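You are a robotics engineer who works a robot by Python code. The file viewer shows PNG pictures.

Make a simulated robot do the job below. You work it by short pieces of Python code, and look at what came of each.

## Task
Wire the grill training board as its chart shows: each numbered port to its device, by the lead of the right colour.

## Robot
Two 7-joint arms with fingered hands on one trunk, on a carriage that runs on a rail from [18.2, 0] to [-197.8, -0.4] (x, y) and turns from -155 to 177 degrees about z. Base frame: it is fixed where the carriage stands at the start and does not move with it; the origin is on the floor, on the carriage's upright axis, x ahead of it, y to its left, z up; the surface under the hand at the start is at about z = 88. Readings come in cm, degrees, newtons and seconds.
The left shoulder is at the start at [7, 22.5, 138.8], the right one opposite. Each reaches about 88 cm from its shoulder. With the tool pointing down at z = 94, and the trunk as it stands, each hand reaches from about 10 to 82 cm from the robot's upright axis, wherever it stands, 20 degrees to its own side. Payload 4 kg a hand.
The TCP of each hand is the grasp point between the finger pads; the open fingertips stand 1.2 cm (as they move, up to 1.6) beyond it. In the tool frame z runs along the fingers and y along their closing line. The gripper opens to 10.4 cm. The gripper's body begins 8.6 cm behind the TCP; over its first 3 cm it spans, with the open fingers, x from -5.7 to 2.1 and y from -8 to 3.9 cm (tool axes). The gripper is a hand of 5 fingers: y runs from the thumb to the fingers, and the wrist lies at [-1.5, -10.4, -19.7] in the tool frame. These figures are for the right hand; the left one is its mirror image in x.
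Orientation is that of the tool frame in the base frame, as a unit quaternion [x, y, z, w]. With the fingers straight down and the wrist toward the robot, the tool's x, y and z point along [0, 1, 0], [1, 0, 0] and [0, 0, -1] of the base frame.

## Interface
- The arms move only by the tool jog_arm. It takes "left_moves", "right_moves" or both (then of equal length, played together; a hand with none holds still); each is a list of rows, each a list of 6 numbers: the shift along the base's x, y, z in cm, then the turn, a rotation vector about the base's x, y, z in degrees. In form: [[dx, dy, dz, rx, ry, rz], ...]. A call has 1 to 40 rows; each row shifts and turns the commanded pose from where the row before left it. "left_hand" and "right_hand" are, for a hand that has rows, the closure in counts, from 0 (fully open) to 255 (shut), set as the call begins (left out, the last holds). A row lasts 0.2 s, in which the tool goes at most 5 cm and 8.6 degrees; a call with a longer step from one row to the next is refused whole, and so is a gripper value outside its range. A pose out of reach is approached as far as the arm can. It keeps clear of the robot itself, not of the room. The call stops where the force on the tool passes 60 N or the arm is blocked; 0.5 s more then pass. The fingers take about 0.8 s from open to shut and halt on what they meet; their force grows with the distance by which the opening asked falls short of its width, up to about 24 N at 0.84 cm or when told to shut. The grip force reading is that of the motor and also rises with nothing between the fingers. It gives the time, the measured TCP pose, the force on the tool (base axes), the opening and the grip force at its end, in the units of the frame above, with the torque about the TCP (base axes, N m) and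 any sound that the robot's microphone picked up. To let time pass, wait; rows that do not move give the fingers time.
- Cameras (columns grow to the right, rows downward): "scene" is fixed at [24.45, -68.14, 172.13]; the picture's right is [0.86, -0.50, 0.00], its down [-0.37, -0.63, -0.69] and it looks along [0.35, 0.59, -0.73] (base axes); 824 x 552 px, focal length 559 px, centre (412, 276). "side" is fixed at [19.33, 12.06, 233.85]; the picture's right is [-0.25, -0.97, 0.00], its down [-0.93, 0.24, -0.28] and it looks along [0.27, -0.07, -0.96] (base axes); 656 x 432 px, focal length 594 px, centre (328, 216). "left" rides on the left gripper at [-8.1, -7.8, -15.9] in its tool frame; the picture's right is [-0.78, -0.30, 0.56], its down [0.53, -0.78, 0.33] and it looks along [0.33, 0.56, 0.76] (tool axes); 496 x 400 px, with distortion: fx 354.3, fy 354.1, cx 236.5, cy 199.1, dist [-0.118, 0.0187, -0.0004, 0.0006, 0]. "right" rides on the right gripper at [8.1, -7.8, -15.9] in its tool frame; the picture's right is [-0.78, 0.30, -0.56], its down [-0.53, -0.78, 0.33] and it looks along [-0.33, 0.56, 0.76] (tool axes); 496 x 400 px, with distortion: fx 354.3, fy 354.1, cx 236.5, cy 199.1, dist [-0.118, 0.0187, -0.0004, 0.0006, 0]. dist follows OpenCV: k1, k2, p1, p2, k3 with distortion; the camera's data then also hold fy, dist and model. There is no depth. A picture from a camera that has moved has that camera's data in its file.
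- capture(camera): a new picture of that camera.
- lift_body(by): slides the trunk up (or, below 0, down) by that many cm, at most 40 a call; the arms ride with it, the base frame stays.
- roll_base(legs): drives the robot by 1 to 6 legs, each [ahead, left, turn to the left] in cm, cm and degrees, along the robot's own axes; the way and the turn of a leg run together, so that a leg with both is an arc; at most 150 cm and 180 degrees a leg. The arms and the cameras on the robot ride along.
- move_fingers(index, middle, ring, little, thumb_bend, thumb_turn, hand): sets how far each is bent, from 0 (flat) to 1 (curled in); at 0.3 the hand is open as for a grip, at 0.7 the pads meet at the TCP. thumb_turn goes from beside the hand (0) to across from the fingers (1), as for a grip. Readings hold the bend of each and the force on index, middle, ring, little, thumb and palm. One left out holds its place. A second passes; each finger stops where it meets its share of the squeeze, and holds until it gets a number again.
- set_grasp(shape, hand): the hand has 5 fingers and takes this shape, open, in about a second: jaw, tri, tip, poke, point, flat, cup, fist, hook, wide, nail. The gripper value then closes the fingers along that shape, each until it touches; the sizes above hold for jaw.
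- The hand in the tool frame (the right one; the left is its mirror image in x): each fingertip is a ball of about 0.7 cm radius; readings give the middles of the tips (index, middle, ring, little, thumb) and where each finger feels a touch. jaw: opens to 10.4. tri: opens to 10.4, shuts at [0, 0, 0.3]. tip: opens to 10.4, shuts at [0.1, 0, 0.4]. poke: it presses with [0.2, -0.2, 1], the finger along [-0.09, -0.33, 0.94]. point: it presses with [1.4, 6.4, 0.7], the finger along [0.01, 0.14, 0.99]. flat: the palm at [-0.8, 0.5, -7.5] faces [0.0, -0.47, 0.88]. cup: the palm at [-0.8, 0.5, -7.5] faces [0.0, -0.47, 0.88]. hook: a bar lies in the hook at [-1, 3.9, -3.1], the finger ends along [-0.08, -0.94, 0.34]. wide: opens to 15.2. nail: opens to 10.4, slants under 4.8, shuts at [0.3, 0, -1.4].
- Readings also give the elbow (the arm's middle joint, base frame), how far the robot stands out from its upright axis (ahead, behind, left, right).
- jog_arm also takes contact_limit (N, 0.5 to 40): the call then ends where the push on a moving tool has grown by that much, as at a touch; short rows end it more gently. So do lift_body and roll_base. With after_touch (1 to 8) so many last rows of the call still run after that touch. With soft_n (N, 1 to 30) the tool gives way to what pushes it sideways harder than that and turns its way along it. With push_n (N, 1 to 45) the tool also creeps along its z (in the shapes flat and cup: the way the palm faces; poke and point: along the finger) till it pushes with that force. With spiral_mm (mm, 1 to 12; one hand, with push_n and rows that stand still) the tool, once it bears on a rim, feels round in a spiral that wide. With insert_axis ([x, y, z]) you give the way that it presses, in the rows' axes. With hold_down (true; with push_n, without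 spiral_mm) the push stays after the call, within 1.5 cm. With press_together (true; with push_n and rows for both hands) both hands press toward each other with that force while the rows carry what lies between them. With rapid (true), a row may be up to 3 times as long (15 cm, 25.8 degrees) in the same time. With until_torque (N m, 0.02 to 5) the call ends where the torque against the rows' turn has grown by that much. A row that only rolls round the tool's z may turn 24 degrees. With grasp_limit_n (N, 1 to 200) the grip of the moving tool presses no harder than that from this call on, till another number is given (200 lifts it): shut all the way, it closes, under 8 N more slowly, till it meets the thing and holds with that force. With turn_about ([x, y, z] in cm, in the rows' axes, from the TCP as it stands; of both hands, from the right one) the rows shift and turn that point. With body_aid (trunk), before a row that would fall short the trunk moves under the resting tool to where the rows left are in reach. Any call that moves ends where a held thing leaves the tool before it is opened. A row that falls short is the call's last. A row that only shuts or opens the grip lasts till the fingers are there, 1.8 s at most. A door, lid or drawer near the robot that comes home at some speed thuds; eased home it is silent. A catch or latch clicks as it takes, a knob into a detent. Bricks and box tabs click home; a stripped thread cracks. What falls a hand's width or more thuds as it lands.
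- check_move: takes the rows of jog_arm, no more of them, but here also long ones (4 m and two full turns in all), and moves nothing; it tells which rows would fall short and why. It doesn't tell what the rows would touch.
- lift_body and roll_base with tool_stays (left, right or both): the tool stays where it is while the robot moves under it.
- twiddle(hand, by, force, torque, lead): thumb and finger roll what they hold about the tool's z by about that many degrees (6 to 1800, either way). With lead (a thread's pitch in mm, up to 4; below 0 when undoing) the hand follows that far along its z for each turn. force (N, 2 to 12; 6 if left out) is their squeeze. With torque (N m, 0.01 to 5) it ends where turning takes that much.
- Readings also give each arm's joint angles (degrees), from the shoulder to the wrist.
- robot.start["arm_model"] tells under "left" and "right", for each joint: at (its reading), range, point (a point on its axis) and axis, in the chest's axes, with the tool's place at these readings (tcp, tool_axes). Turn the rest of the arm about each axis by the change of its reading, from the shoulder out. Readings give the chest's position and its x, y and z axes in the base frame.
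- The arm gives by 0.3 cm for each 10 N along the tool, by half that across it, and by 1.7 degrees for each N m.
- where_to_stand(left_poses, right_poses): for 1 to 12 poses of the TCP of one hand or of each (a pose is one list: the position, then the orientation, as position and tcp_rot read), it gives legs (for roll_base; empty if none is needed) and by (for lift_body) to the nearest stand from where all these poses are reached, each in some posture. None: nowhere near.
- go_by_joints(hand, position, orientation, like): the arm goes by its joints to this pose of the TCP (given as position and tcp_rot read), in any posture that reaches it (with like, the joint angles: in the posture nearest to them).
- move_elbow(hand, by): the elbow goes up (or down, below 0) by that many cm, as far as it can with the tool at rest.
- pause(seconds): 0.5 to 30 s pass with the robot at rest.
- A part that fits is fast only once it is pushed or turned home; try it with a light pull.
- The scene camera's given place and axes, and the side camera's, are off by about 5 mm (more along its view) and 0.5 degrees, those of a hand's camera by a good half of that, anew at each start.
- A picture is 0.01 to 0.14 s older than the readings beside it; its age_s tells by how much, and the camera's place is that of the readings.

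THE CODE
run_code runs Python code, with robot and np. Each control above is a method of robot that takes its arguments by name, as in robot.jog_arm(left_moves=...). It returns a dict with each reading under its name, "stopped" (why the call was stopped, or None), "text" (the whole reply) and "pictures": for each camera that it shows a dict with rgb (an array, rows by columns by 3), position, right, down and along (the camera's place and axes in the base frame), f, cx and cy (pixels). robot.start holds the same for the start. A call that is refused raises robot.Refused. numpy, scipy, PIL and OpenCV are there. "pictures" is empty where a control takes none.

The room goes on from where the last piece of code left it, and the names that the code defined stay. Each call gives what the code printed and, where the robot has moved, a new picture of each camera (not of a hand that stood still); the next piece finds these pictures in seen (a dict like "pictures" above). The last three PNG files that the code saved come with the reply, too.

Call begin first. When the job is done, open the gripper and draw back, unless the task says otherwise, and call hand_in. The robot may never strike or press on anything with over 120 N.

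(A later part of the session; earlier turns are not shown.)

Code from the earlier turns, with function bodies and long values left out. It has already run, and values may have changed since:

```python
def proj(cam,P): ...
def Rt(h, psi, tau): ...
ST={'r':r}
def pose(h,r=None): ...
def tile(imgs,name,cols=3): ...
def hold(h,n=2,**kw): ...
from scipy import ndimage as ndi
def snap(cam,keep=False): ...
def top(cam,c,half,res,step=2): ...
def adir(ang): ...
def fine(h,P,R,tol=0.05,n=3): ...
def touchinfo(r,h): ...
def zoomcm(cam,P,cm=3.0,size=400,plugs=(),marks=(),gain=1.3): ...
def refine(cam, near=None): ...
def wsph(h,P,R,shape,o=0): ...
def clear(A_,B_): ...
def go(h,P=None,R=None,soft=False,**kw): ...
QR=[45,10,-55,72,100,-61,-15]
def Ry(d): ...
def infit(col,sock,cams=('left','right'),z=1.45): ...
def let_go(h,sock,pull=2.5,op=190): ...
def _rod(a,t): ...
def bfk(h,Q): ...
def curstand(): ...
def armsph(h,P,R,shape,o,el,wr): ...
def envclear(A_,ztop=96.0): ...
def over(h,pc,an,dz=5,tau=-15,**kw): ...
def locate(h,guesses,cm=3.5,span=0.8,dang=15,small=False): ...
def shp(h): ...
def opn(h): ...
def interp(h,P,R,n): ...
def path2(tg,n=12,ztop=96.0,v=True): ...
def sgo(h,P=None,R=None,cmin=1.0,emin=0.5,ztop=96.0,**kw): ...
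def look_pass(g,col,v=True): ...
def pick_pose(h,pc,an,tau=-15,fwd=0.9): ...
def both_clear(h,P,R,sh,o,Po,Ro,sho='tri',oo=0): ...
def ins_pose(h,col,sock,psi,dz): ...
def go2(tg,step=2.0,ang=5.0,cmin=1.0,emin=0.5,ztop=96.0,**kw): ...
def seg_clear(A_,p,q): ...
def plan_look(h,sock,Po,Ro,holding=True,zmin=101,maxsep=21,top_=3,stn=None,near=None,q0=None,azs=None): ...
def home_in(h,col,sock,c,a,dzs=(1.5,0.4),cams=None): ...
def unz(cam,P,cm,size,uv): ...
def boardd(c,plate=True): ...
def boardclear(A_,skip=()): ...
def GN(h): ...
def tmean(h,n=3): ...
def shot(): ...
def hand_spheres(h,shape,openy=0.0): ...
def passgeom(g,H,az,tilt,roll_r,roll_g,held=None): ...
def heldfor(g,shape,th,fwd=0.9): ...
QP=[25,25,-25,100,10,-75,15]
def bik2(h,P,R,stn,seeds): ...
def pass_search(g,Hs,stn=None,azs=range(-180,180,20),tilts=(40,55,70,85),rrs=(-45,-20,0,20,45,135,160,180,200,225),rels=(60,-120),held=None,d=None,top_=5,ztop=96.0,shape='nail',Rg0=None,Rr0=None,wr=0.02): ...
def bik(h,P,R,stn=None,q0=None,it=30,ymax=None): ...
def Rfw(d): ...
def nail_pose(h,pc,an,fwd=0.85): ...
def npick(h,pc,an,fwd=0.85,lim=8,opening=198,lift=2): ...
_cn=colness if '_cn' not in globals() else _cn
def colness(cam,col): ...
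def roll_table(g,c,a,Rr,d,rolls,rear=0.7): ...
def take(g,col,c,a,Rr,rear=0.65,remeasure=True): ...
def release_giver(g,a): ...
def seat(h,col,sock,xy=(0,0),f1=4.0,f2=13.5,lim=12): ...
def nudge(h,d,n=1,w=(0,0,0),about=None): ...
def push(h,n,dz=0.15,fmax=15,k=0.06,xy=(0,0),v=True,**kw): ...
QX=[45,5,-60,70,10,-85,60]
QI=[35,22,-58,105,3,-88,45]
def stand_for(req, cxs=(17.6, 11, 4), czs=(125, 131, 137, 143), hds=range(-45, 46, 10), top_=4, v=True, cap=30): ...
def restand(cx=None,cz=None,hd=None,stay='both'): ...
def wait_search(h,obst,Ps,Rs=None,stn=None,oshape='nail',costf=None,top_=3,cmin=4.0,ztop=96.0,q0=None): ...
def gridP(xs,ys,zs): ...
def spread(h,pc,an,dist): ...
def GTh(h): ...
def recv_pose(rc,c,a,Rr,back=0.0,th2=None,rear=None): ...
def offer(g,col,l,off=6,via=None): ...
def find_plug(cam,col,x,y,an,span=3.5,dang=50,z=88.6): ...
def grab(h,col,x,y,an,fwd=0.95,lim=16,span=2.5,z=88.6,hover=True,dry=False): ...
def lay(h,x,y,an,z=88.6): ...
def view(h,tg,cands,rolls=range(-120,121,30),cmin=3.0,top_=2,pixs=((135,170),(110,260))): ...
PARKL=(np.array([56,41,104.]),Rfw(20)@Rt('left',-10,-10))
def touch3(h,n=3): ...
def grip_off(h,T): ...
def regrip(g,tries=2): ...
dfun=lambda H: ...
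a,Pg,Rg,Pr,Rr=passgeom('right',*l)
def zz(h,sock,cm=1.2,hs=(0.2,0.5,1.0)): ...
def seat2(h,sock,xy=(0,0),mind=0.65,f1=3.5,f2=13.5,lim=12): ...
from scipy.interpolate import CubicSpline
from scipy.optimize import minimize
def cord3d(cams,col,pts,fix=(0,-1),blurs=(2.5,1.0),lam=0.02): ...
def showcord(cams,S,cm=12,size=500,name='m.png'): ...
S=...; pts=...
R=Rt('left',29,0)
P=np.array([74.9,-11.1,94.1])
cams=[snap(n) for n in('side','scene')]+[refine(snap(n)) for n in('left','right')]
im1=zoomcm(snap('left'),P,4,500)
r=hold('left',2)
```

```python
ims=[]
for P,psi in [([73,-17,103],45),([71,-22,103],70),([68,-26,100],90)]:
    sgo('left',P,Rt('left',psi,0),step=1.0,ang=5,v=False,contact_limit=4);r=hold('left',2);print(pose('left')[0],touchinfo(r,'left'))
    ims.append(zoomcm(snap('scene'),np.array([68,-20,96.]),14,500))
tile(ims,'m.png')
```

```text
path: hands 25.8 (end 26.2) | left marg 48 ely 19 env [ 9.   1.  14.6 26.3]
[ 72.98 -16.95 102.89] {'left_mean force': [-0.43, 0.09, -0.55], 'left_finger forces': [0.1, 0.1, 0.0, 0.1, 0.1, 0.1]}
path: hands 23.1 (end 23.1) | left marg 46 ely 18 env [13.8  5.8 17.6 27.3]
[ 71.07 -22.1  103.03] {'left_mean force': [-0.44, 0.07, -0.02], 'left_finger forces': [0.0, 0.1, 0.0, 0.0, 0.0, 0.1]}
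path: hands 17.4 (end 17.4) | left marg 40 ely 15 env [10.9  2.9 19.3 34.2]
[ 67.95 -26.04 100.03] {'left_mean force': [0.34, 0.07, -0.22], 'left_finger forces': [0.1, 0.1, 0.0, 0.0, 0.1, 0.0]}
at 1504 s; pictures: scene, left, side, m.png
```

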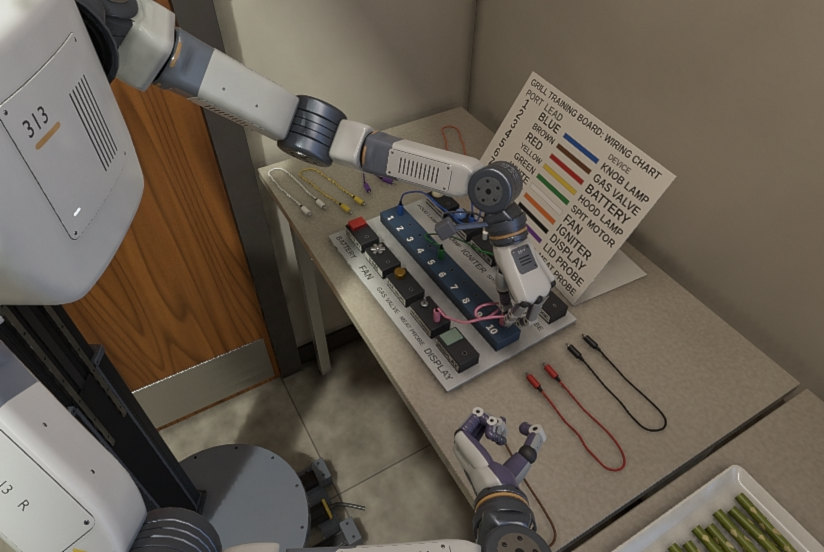

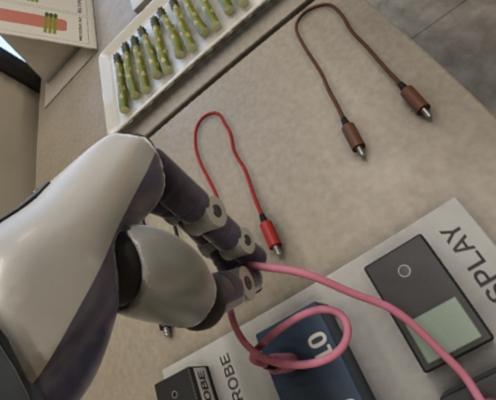

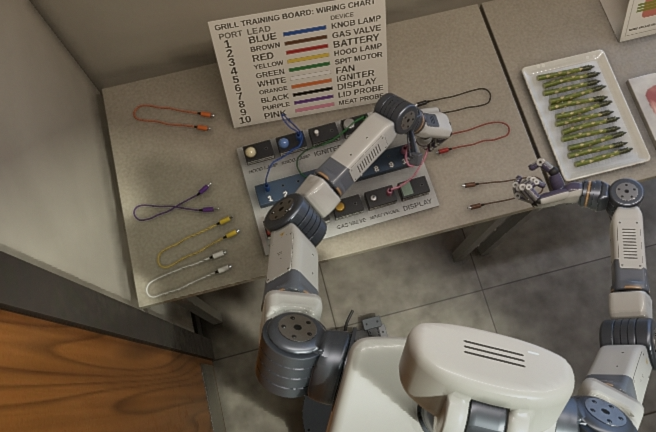

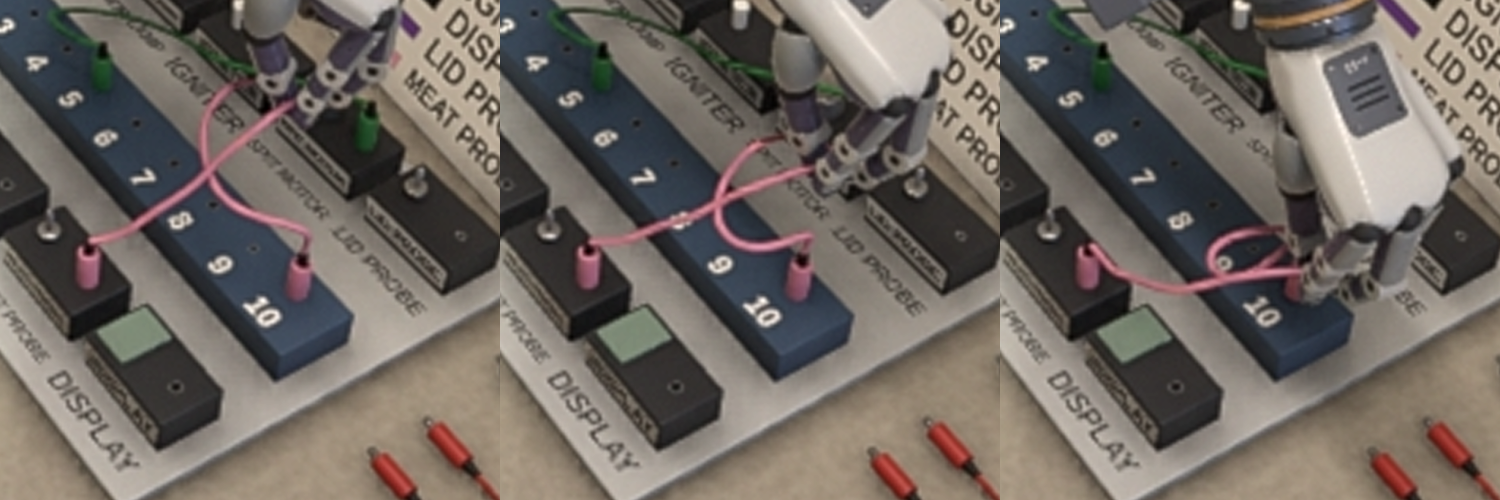

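```python
ims=[]
for P,psi in [([66,-30.5,96],90),([65,-30.5,92.5],80)]:
    sgo('left',P,Rt('left',psi,0),step=0.8,ang=5,v=False,contact_limit=3,ztop=92);r=hold('left',2);print(pose('left')[0],touchinfo(r,'left'))
    ims.append(zoomcm(snap('scene'),np.array([68,-22,94.]),14,500))
hold('left',8);hold('left',5,left_hand=195)
go('left',pose('left')[0]+[0,0,3],None,step=0.7,v=False,contact_limit=3)
ims.append(zoomcm(snap('scene'),np.array([68,-22,94.]),14,500))
tile(ims,'m.png')
```

```text
path: hands 13.0 (end 13.0) | left marg 31 ely 10 env [ 6.9  4.6 21.5 38.1]
  >> stopped in row 6 (left hand): the force on the tool changed by as much as was asked; the commanded pose now lies on the row's line, as far along as the tool got
STOPPED stopped in row 6 (left hand): the force on the tool changed by as much as was asked; the commanded pose now lies on the row's line, as far along as the tool got
Traceback (most recent call last):
  File "code216", line 3, in <module>
    sgo('left',P,Rt('left',psi,0),step=0.8,ang=5,v=False,contact_limit=3,ztop=92);r=hold('left',2);print(pose('left')[0],touchinfo(r,'left'))
    ~~~^^^^^^^^^^^^^^^^^^^^^^^^^^^^^^^^^^^^^^^^^^^^^^^^^^^^^^^^^^^^^^^^^^^^^^^^^^
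  File "code102", line 23, in sgo
    return go(h,P,R,**kw)
  File "code48", line 5, in go
    if r['stopped'] and not soft: raise RuntimeError('stopped: '+r['stopped'])
                                  ^^^^^^^^^^^^^^^^^^^^^^^^^^^^^^^^^^^^^^^^^^^^
RuntimeError: stopped: stopped in row 6 (left hand): the force on the tool changed by as much as was asked; the commanded pose now lies on the row's line, as far along as the tool got
at 1506 s; pictures: scene, left, side
```

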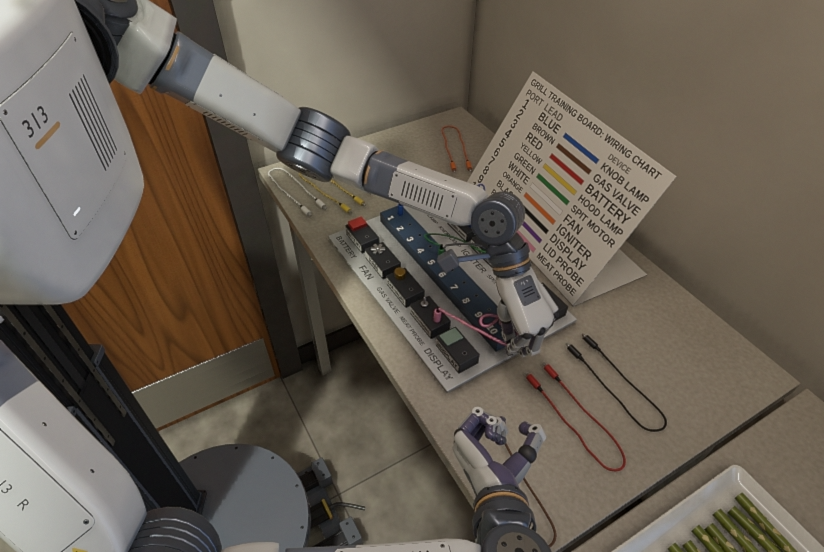

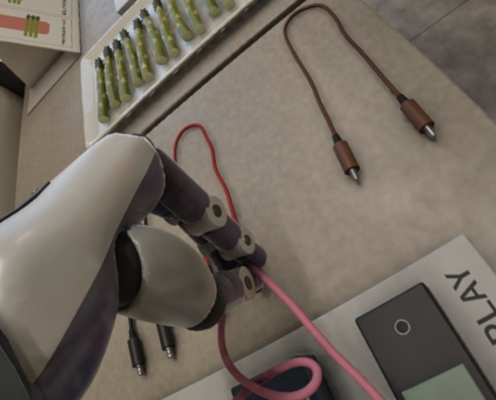

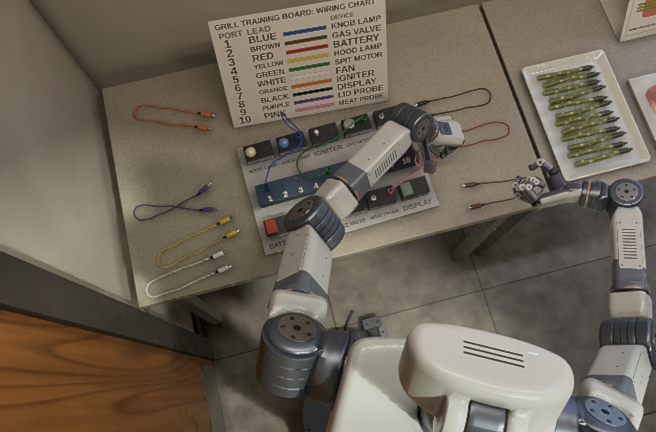

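```python
print(pose('left')[0],touchinfo(ST['r'],'left'))
R=Rt('left',90,0)
for P in ([65,-28.3,95.5],[64.7,-28,93]): print(boardclear(wsph('left',np.array(P,float),R,'tri',0.8)))
ims=[]
for P in ([65,-28.3,95.5],[64.7,-28,93]):
    go('left',P,R,step=0.8,v=False,contact_limit=3);r=hold('left',2);print(pose('left')[0],touchinfo(r,'left'))
ims.append(zoomcm(snap('scene'),np.array([68,-22,94.]),14,500))
hold('left',8);hold('left',5,left_hand=205)
ims.append(zoomcm(snap('scene'),np.array([68,-22,94.]),14,500))
go('left',pose('left')[0]+[0,0,4],None,step=0.7,v=False,contact_limit=3)
ims.append(zoomcm(snap('scene'),np.array([68,-22,94.]),14,500))
tile(ims,'m.png')
```

```text
[ 66.58 -29.24  96.86] {'left_finger forces': [0.0, 0.0, 0.0, 0.1, 0.0, 0.0]}
[('disp', 3.12), ('strip', 3.56)]
[('disp', 1.17), ('strip', 2.24)]
[ 64.95 -28.41  95.71] {'left_mean force': [0.24, 0.41, -0.13], 'left_finger forces': [0.0, 0.1, 0.1, 0.0, 0.0, 0.0]}
[ 64.71 -27.85  93.08] {'left_mean force': [0.22, -0.13, 0.32], 'left_finger forces': [0.1, 0.0, 0.0, 0.1, 0.0, 0.1]}
at 1516 s; pictures: scene, left, side, m.png
```

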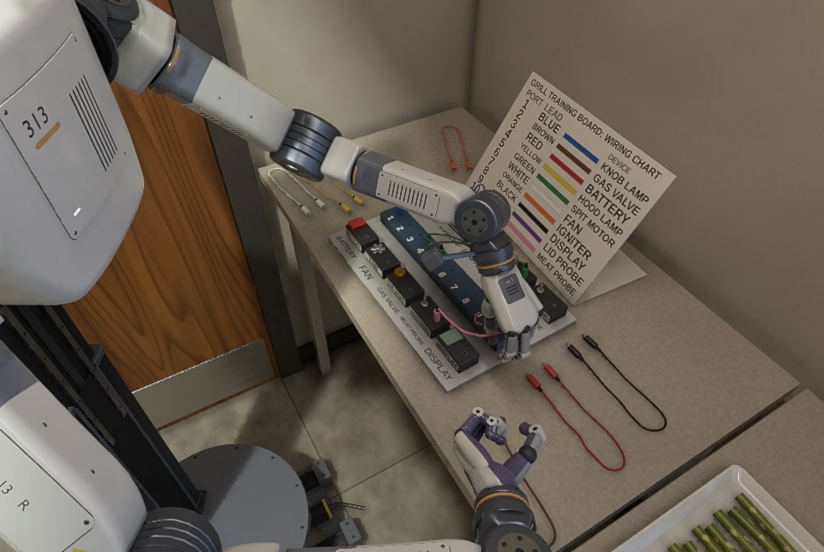

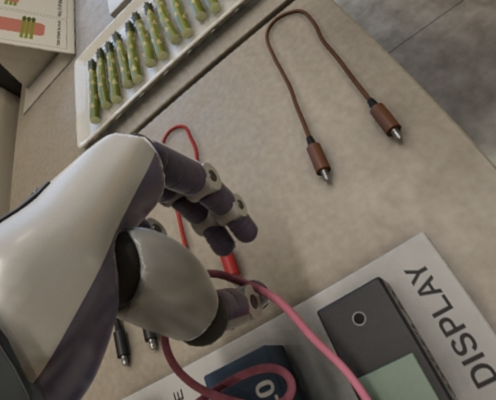

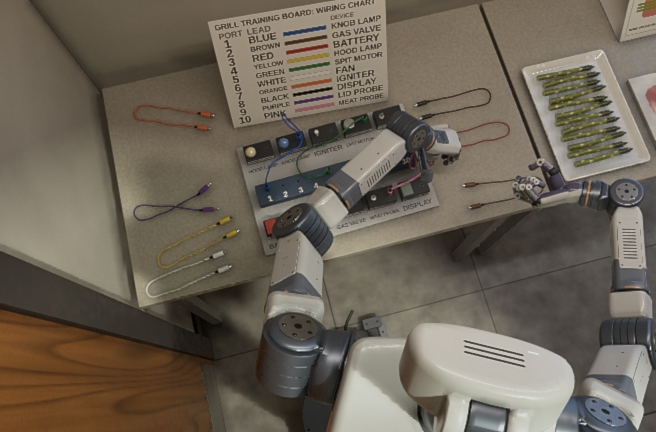

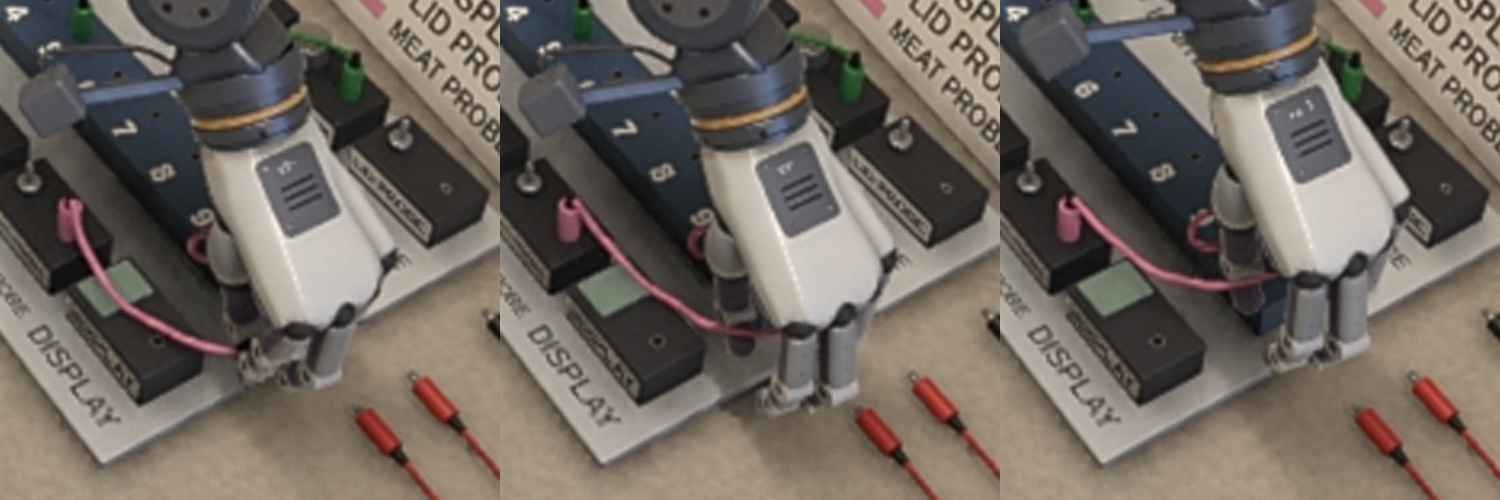

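```python
go('left',pose('left')[0]+[0,0,1.5],None,step=0.7,v=False,contact_limit=3)
hold('left',5,left_hand=120)
go('left',pose('left')[0]+[0,1,5],None,step=0.8,v=False,contact_limit=3)
print(touchinfo(hold('left',3),'left'))
tile([zoomcm(snap(n),np.array([68,-22,95.]),12,500) for n in('scene','left','right')],'m.png')
```

```text
{'left_mean force': [0.02, 0.02, -0.38], 'left_finger forces': [0.0, 0.0, 0.1, 0.0, 0.0, 0.0]}
at 1523 s; pictures: scene, left, side, m.png
```

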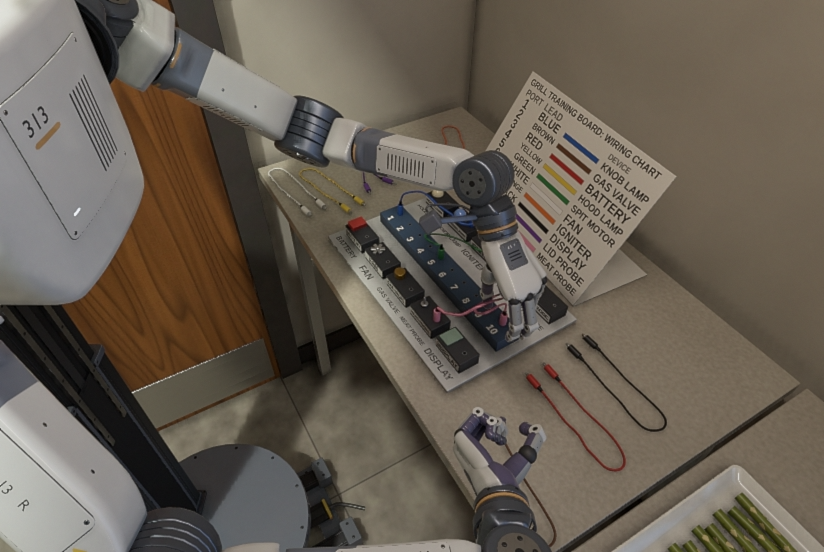

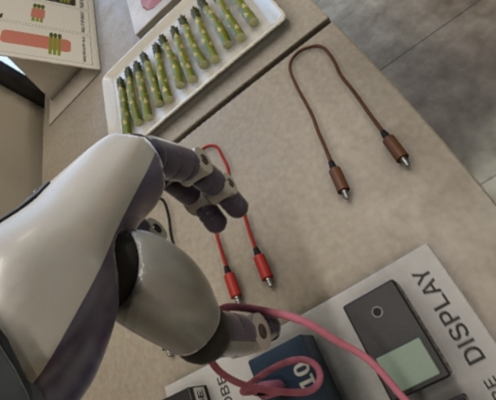

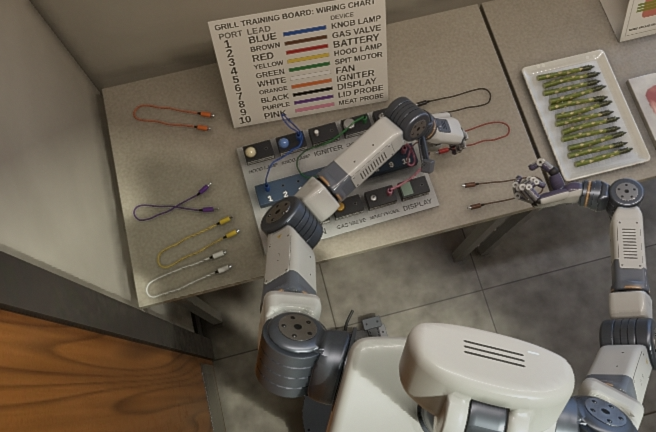

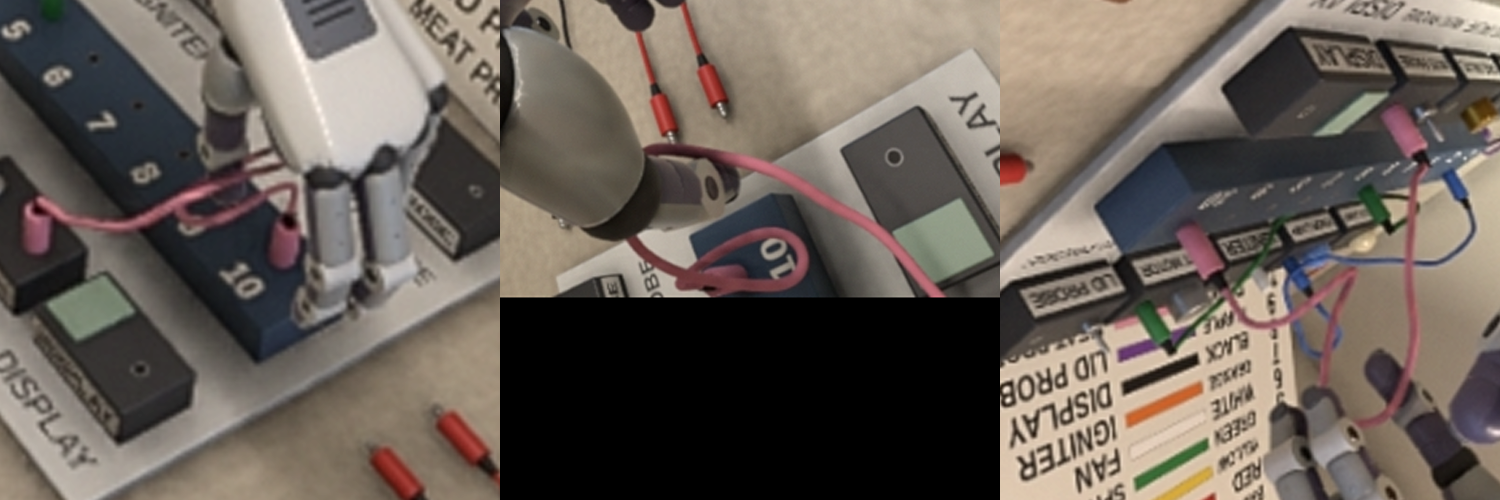

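```python
go('left',pose('left')[0]+[0,2,4],None,step=0.8,v=False,contact_limit=3)
im1=zoomcm(snap('right'),np.array([68,-20,100.]),12,500)
go('left',pose('left')[0]+[0,2,5],None,step=0.8,v=False,contact_limit=3)
print(touchinfo(hold('left',3),'left'))
tile([im1]+[zoomcm(snap(n),np.array([68,-20,99.]),12,500) for n in('right','scene')],'m.png')
```

```text
{'left_mean force': [0.0, -0.09, -0.06], 'left_finger forces': [0.1, 0.0, 0.0, 0.0, 0.1, 0.0]}
at 1529 s; pictures: scene, left, side, m.png
```

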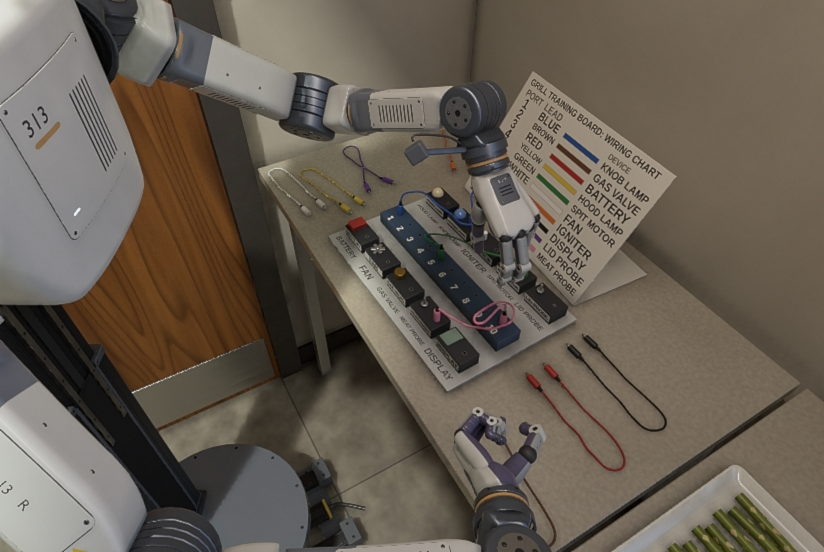

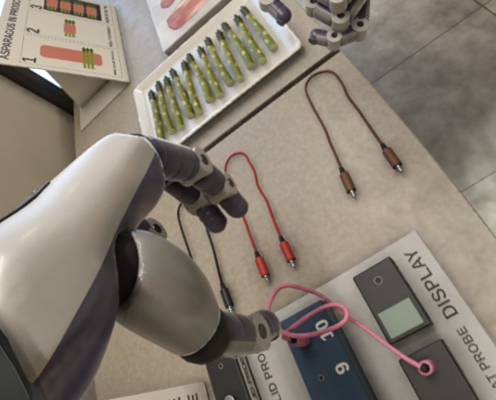

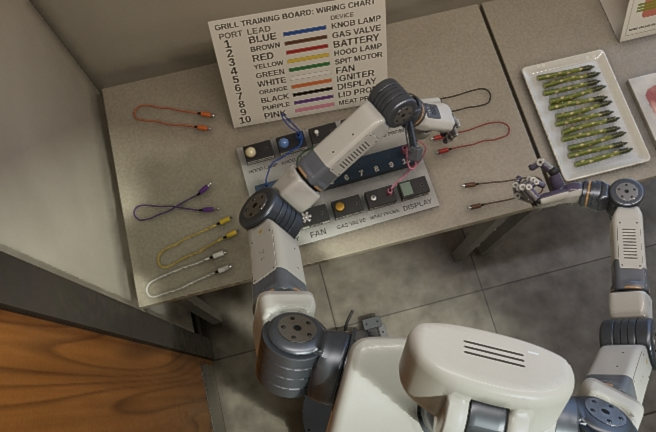

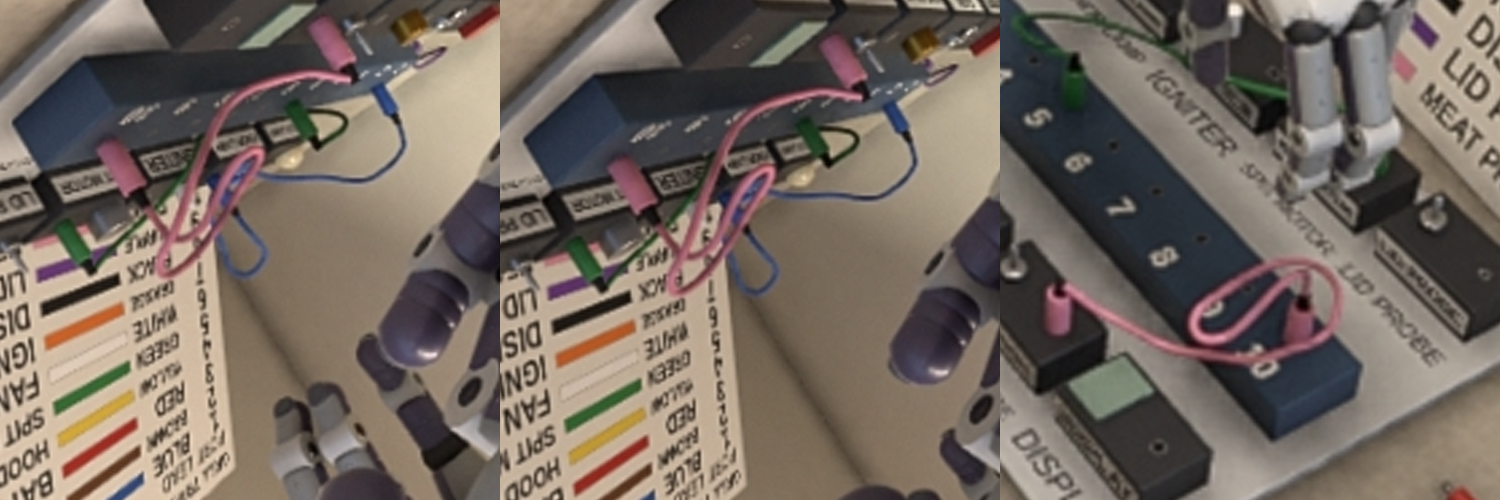

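```python
print(PARKL)
sgo('right',[55,-40,116],Rt('right',0,0),v=False)
sgo('left',[62,-10,118],Rt('left',20,0),v=False,left_hand=183)
print(curstand(),ST['r']['left_elbow'],ST['r']['right_elbow'])
tile([top(snap('side'),(75,32,88.3),(25,18),0.06,4),top(snap('scene'),(75,32,88.3),(25,18),0.06,4)],'b.png',2)
```

```text
(array([ 56.,  41., 104.]), array([[-0.22,  0.93,  0.31],
       [ 0.97,  0.17,  0.17],
       [ 0.1 ,  0.34, -0.94]]))
path: hands 10.2 (end 11.5) | right marg -40 ely -23 env [13.  17.7 42.3 68.2]
right hand would fall short: row 6, 7, 8, 9, 10, 11, 12, 13, 14, 15, 16, 17, 18, 19 (row 6: joint 5, 7 at its end (1 is at the shoulder); short by 0.4 cm and 4.0 degrees; another posture of the arm reaches the last pose; with body_aid the robot looks for a place from which the rows are in reach)
Traceback (most recent call last):
  File "code220", line 2, in <module>
    sgo('right',[55,-40,116],Rt('right',0,0),v=False)
    ~~~^^^^^^^^^^^^^^^^^^^^^^^^^^^^^^^^^^^^^^^^^^^^^^
  File "code102", line 23, in sgo
    return go(h,P,R,**kw)
  File "code48", line 4, in go
    r=_go(h,P,R,**kw)
  File "code19", line 34, in go
    print(c['text'].split('\n')[0]);raise RuntimeError('would fall short')
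                                    ^^^^^^^^^^^^^^^^^^^^^^^^^^^^^^^^^^^^^^
RuntimeError: would fall short
at 1529 s; pictures: scene, side
```

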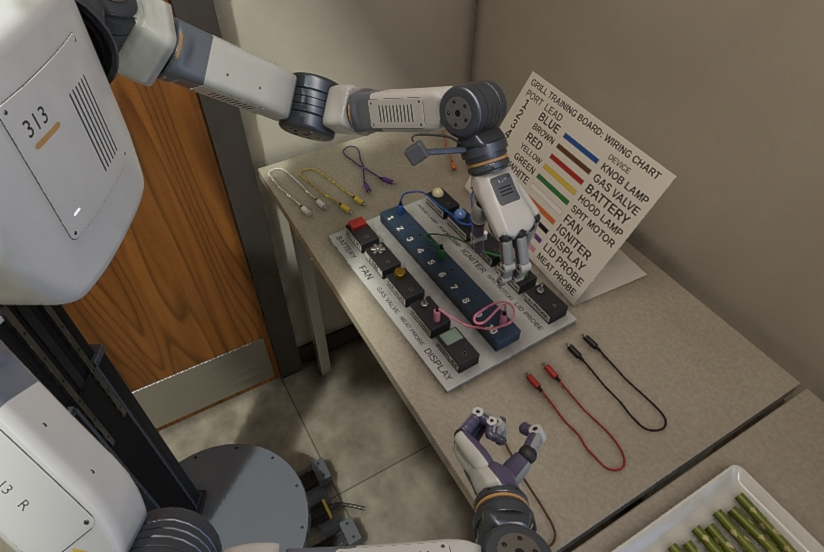

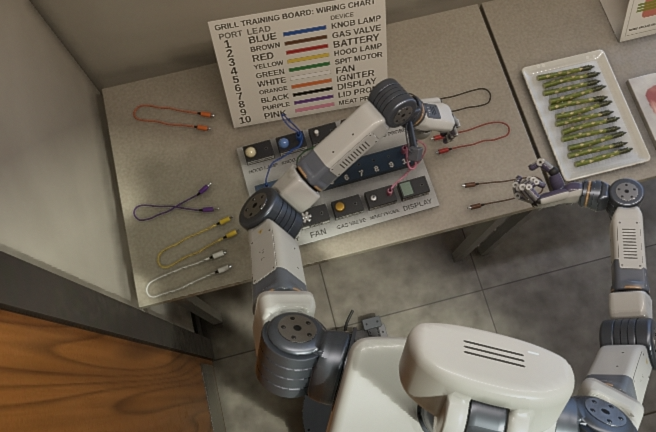

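```python
sgo('left',[64,-12,118],Rt('left',30,0),v=False,left_hand=183)
sgo('right',[57,-43,112],Rg,v=False)
sgo('right',[57,-38,116],Rt('right',0,0))
print(curstand(),ST['r']['left_elbow'],ST['r']['right_elbow'])
tile([top(snap('side'),(75,32,88.3),(25,18),0.06,4),top(snap('scene'),(75,32,88.3),(25,18),0.06,4)],'b.png',2)
print(QX,QI,QR,QP)
```

```text
path: hands 18.9 (end 31.5) | left marg 20 ely 23 env [23.3 15.3 29.8 25.7]
path: hands 29.1 (end 29.1) | right marg 22 ely -46 env [13.  17.9 42.3 91.2]
path: hands 10.9 (end 10.9) | right marg 47 ely -50 env [22.1 23.8 40.5 80. ]
right p [ 57.09 -38.02 115.97] z [ 0.   -0.01 -1.  ] y [1. 0. 0.] F [0.3, 0.3, 0.0] w 2.3 gf 0.1 q [61.6, 32.5, -62.1, 95.8, 51.1, -69.3, 25.5] elb [17.21, -50.68, 129.08] stop: None
(np.float64(8.02), np.float64(142.45), np.float64(-30.093114815490605)) [51.02, 21.0, 120.65] [17.21, -50.68, 129.08]
[45, 5, -60, 70, 10, -85, 60] [35, 22, -58, 105, 3, -88, 45] [45, 10, -55, 72, 100, -61, -15] [25, 25, -25, 100, 10, -75, 15]
at 1540 s; pictures: scene, right, left, side, b.png
```

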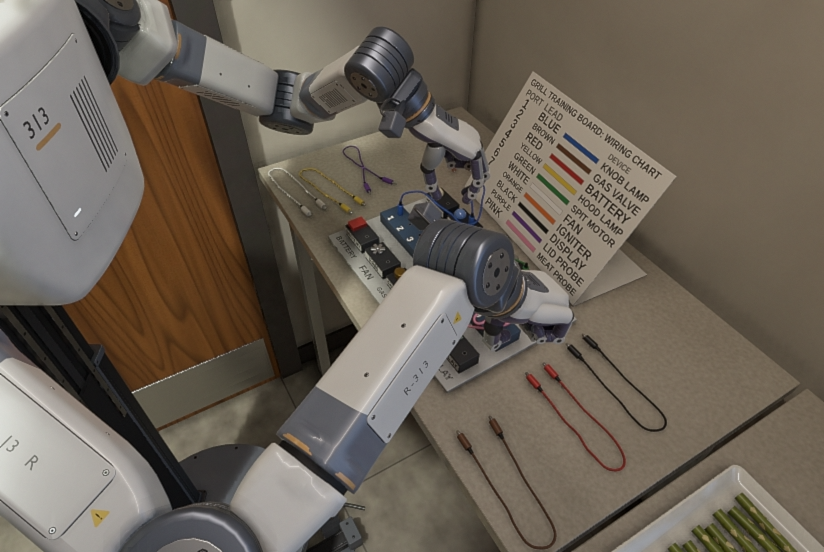

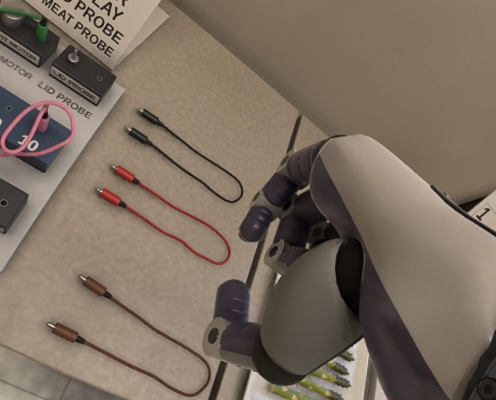

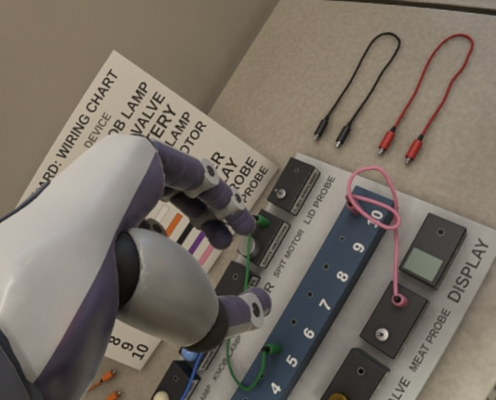

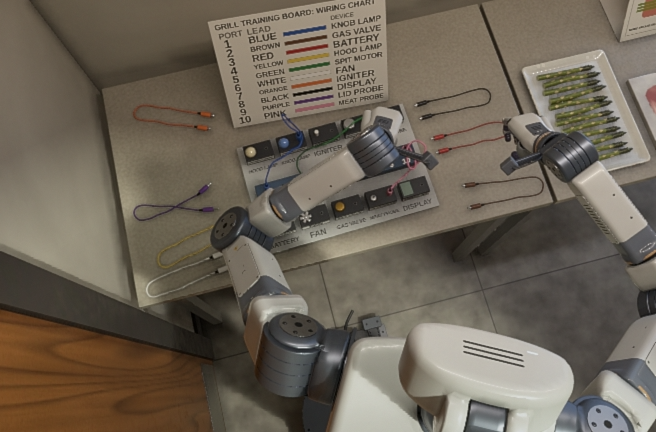

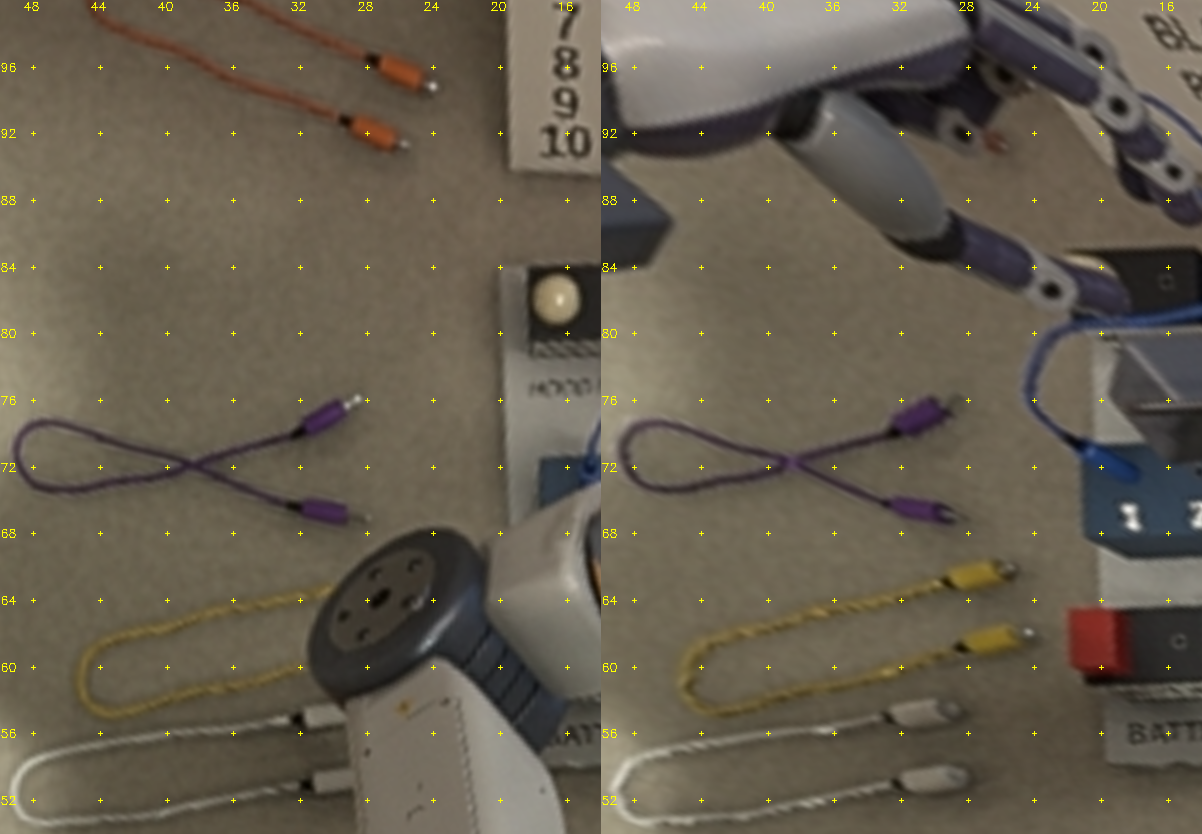

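```python
def plugsph(x,y,an,z=88.6):
    a=adir(an);c=np.array([x,y,z]);ts=[-2.2,-1.7,-1.0,-0.5,0,0.5,1.0,1.7,2.2];rs=[0.3,0.35,0.6,0.6,0.6,0.6,0.6,0.25,0.25]
    return np.array([c+a*t for t in ts]),np.array(rs)
def pick_clear(h,me,others,fwd=0.9,op=1.0):
    P,R=nail_pose(h,[me[0],me[1],88.6],me[2],fwd);A_=wsph(h,P,R,'nail',op)
    return [round(min(clear(wsph(h,P,R,'nail',o),plugsph(*q)) for o in(0,op)),2) for q in others],boardclear(A_,skip=['table'])
pA,pB=(74.9,30.6,-60),(69.3,30.5,-100);y1,y2=(61.6,26.5,-78),(65.6,27.3,-78);w1,w2=(53.2,30,-82),(57.2,30.6,-82)
print('B',pick_clear('right',pB,[pA,y2,y1]));print('A',pick_clear('right',pA,[pB,y2]))
print('y1',pick_clear('right',y1,[y2,w2,w1]));print('y2',pick_clear('right',y2,[y1,w2,pB]))
print('w1',pick_clear('right',w1,[w2,y1]));print('w2',pick_clear('right',w2,[w1,y1]))
P,R=nail_pose('right',[69.3,30.5,88.6],-100,0.9);S_,r_=wsph('right',P,R,'nail',1.0);k=np.argsort(S_[:,2]-r_)[:16];print(np.c_[S_[k]-[69.3,30.5,88],r_[k]].round(1))
stand_for([('right',*nail_pose('right',[p[0],p[1],88.6],p[2],0.9)) for p in(pA,pB)])
```

```text
B ([np.float64(1.41), np.float64(-0.02), np.float64(2.75)], [('plate', 4.81), ('strip', 6.8)])
A ([np.float64(1.67), np.float64(4.25)], [('plate', 5.88), ('hood', 7.34)])
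y1 ([np.float64(-0.4), np.float64(2.58), np.float64(3.88)], [('plate', 2.62), ('bat_f', 3.2)])
y2 ([np.float64(-0.58), np.float64(3.76), np.float64(0.17)], [('plate', 2.99), ('strip', 4.43)])
w1 ([np.float64(-0.41), np.float64(3.43)], [('plate', 5.29), ('bat_f', 6.77)])
w2 ([np.float64(-0.59), np.float64(0.75)], [('plate', 5.69), ('bat_f', 6.54)])
[[ 1.8 -1.1  0.7  0.7]
 [-2.4 -0.5  0.8  0.8]
 [ 2.3 -1.2  0.9  0.8]
 [-3.2 -0.4  1.2  0.9]
 [ 2.7 -1.2  1.2  0.8]
 [ 3.2 -1.3  1.4  0.9]
 [-3.9 -0.3  1.5  1. ]
 [-4.6 -0.2  1.9  1. ]
 [ 3.5 -1.3  2.1  0.9]
 [ 2.1 -2.8  2.4  0.9]
 [-4.6 -0.   2.8  1.2]
 [ 1.2 -2.6  2.6  0.9]
 [ 3.8 -1.3  2.7  0.9]
 [ 0.4 -2.3  2.9  0.9]
 [ 1.7 -4.4  3.   0.9]
 [-0.5 -2.1  3.1  0.8]]
[ 11. 143.  45.] [45. 34.]
[  4. 137.  45.] [45. 38.]
[ 17.6 143.   45. ] [47. 31.]
[  4. 131.  45.] [51. 30.]
at 1540 s; pictures: none, as the robot has not moved
```

```python
restand(cx=11,hd=-5)
go2({'left':([60,14,117],Rt('left',0,0)),'right':([60,-14,117],Rt('right',0,0))})
restand(hd=20)
go2({'left':([56,36,116],Rt('left',-10,0)),'right':([66,10,116],Rt('right',0,0))})
restand(cz=141,hd=43)
print(ST['r']['left_joint angles'],ST['r']['right_joint angles'])
```

```text
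stand [ 10.9 142.6  -6. ] elbows [46.82, 20.48, 121.24] [19.18, -56.45, 136.57]
path: hands 7.0 (end 7.0) | left marg 10 ely 40 env [26.7 19.9 32.4  5.8] | right marg 18 ely -44 env [28.8 21.2 35.7 59.5]
left p [ 59.83  13.99 117.  ] z [ 0.    0.01 -1.  ] y [ 1. -0.  0.] F [-0.4, 0.5, -0.2] w 3.01 gf 0.1 q [27.1, 33.8, -28.6, 132.3, 21.5, -106.7, 47.5] elb [36.88, 38.18, 117.47] stop: None
right p [ 59.9  -13.95 116.87] z [-0.  0. -1.] y [ 1.  0. -0.] F [-0.7, -0.3, -0.1] w 2.3 gf 0.1 q [54.1, 34.8, -61.1, 122.6, 33.4, -94.6, 62.4] elb [37.71, -43.61, 126.24] stop: None
stand [ 11.  142.4  20. ] elbows [31.07, 34.58, 118.38] [43.04, -47.14, 135.43]
path: hands 6.2 (end 7.3) | left marg 15 ely 39 env [26.9 19.7 35.5  6.5] | right marg 1 ely -23 env [28.7 20.7 30.  35.5]
left p [ 56.    35.77 115.93] z [ 0. -0. -1.] y [0.99 0.17 0.  ] F [0.4, -0.5, 0.2] w 3.01 gf 0.1 q [27.4, 20.0, -16.2, 116.3, 22.3, -98.4, 15.9] elb [21.41, 39.86, 114.96] stop: None
right p [ 66.1   10.   116.06] z [-0.  0. -1.] y [ 1. -0. -0.] F [0.2, -0.3, 0.2] w 2.3 gf 0.1 q [56.1, 25.7, -61.6, 109.8, 25.4, -106.8, 79.1] elb [54.78, -22.25, 125.72] stop: None
stand [ 10.8 141.   43. ] elbows [19.6, 36.58, 116.82] [60.67, -22.01, 127.27]
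[42.3, -0.9, -35.0, 95.3, 21.0, -92.4, 10.5] [41.7, 56.6, -44.7, 129.5, 33.3, -111.0, 90.3]
at 1573 s; pictures: scene, right, left, side
```

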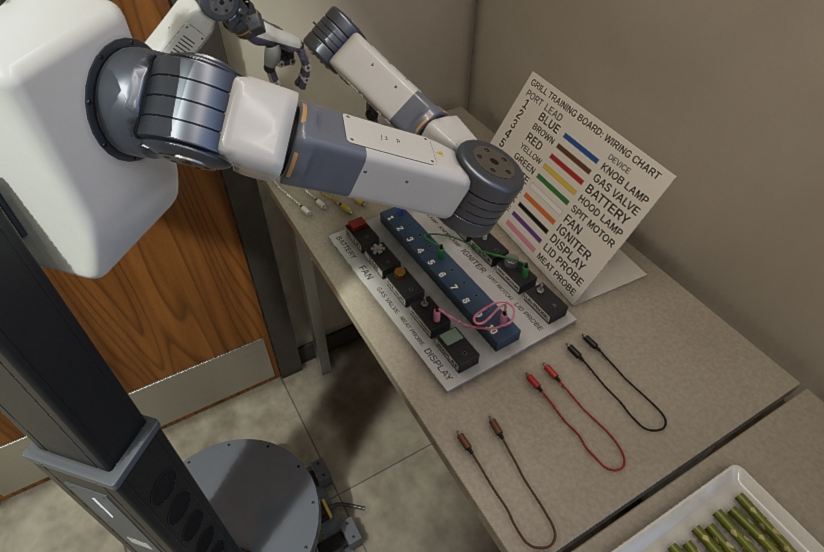

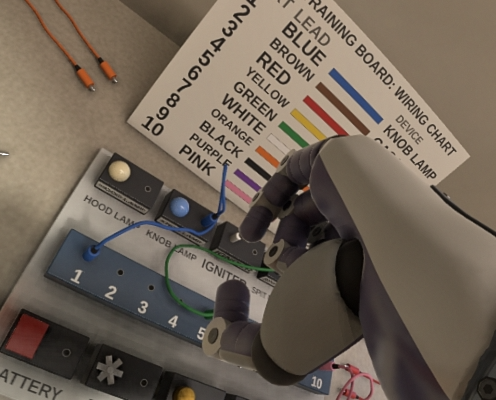

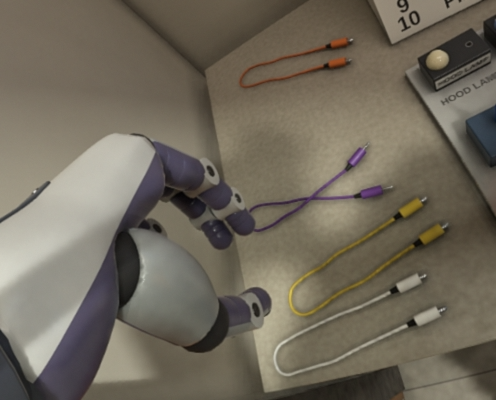

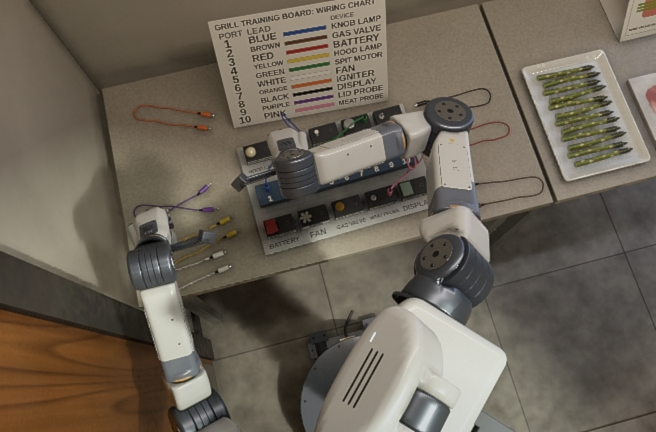

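```python
cam=snap('left'); m=colness(cam,'purple')
tile([zoomcm(cam,np.array([72,36,88.3]),9,500),np.repeat((np.clip(m,0,1)*255).astype(np.uint8)[...,None],3,2)],'m.png')
for p in (pA,pB): print(find_plug(cam,'purple',*p,span=1.5))
ob=[(lambda x:(x[0]+[0,0,dz],x[1]))(nail_pose('right',[p[0],p[1],88.6],p[2],0.9)) for p in(pA,pB) for dz in(0,8)]
w=wait_search('left',ob,gridP((50,54,58,62),(36,40,44),(100,104,108,112)))
```

```text
(array([75.  , 30.53, 88.6 ]), np.float64(-61.934684805401275), np.float64(193.03846740722656))
(array([69.38, 30.47, 88.6 ]), np.float64(-100.92113468338084), np.float64(198.1277313232422))
0.9 [ 54.  44. 112.] z [ 0. -0. -1.] marg 28 env 3.5 clr 4.4 [ 40.   5. -28.  90.  25. -86.   0.] [ 16.  38. 116.]
1.1 [ 50.  40. 108.] z [ 0. -0. -1.] marg 32 env 7.2 clr 4.9 [ 32.  11. -34. 101.  25. -83.   7.] [ 11.  38. 113.]
1.2 [ 54.  44. 112.] z [ 0.  0. -1.] marg 28 env 4.9 clr 4.7 [ 40.   5. -31.  92.  19. -87.  13.] [ 16.  38. 116.]
at 1573 s; pictures: m.png
```

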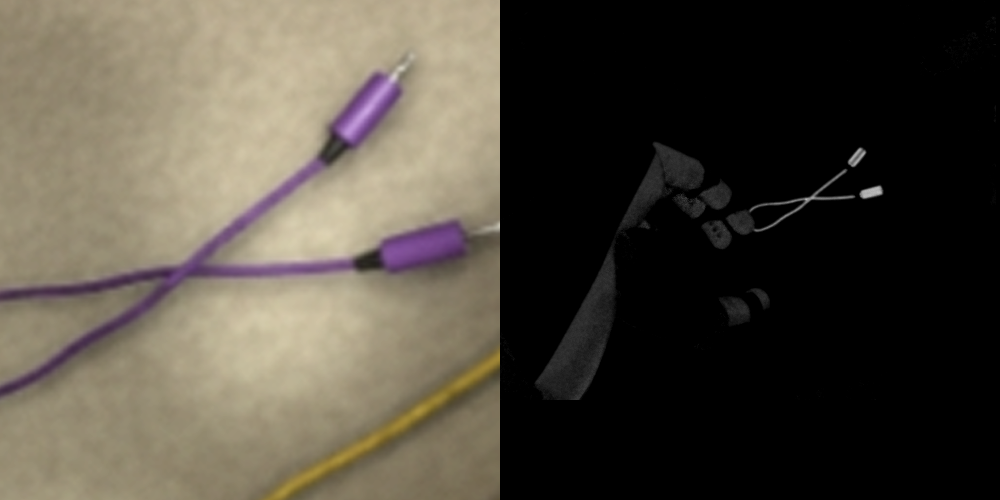

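```python
def colness(cam,col):
    m=_cn(cam,col)
    if col=='blue':
        f=cam['rgb'].astype(np.float32)+8;m=m*np.clip((f[...,1]/f[...,0]-1.0)/0.25,0,1)
    if col=='purple': m=np.clip((m-0.3)/0.45,0,1)
    return m
sgo('left',w[1][1],w[1][2],v=False)
P,R=nail_pose('right',[75,30.53,88.6],-62,0.9)
sgo('right',[P[0],P[1]-2,108],R,v=False)
cA=grab('right','purple',75,30.53,-62,fwd=0.88,span=1.0)
```

```text
path: hands 7.4 (end 16.4) | left marg 23 ely 39 env [18.9 23.2 41.   6.9]
path: hands 13.1 (end 13.1) | right marg 5 ely -11 env [20.7 14.8 19.2 22.8]
path: hands 10.0 (end 10.0) | right marg 39 ely -7 env [ 6.5  7.4 12.7 21.7]
plug [74.87 30.49 88.6 ] -61.6 257 [('plate', 5.75), ('hood', 7.21)]
low [-0.03 -0.22  0.48] {'right_mean force': [0.11, -0.2, -0.26], 'right_finger forces': [0.1, 0.0, 0.1, 0.0, 0.0, 0.1]}
down [ 0.03 -0.17 -0.03] {'right_mean force': [0.02, -0.36, 1.23], 'right_finger forces': [1.9, 0.0, 0.0, 0.1, 1.1, 0.0], 'right_touch': [[0.62, 1.49, -0.62], None, None, None, [0.18, -1.94, -0.81]]}
shut [ 0.02 -0.2  -0.04] 0.85 4.9 {'right_mean force': [0.8, 0.42, 3.27], 'right_finger forces': [8.4, 0.0, 0.0, 0.1, 6.7, 0.0], 'right_touch': [[0.58, 0.54, -1.23], None, None, None, [0.25, -0.94, -1.46]]}
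lifted 0.35 15.8 {'right_mean force': [-0.27, -0.24, 0.0], 'right_finger forces': [15.6, 0.0, 0.0, 0.1, 15.5, 0.0], 'right_touch': [[0.41, 0.32, -1.3], None, None, None, [0.15, -0.9, -1.42]]} (array([ 1.33, -0.18, -1.33]), array([-1.,  0.,  0.]))
at 1592 s; pictures: scene, right, left, side, m.png
```

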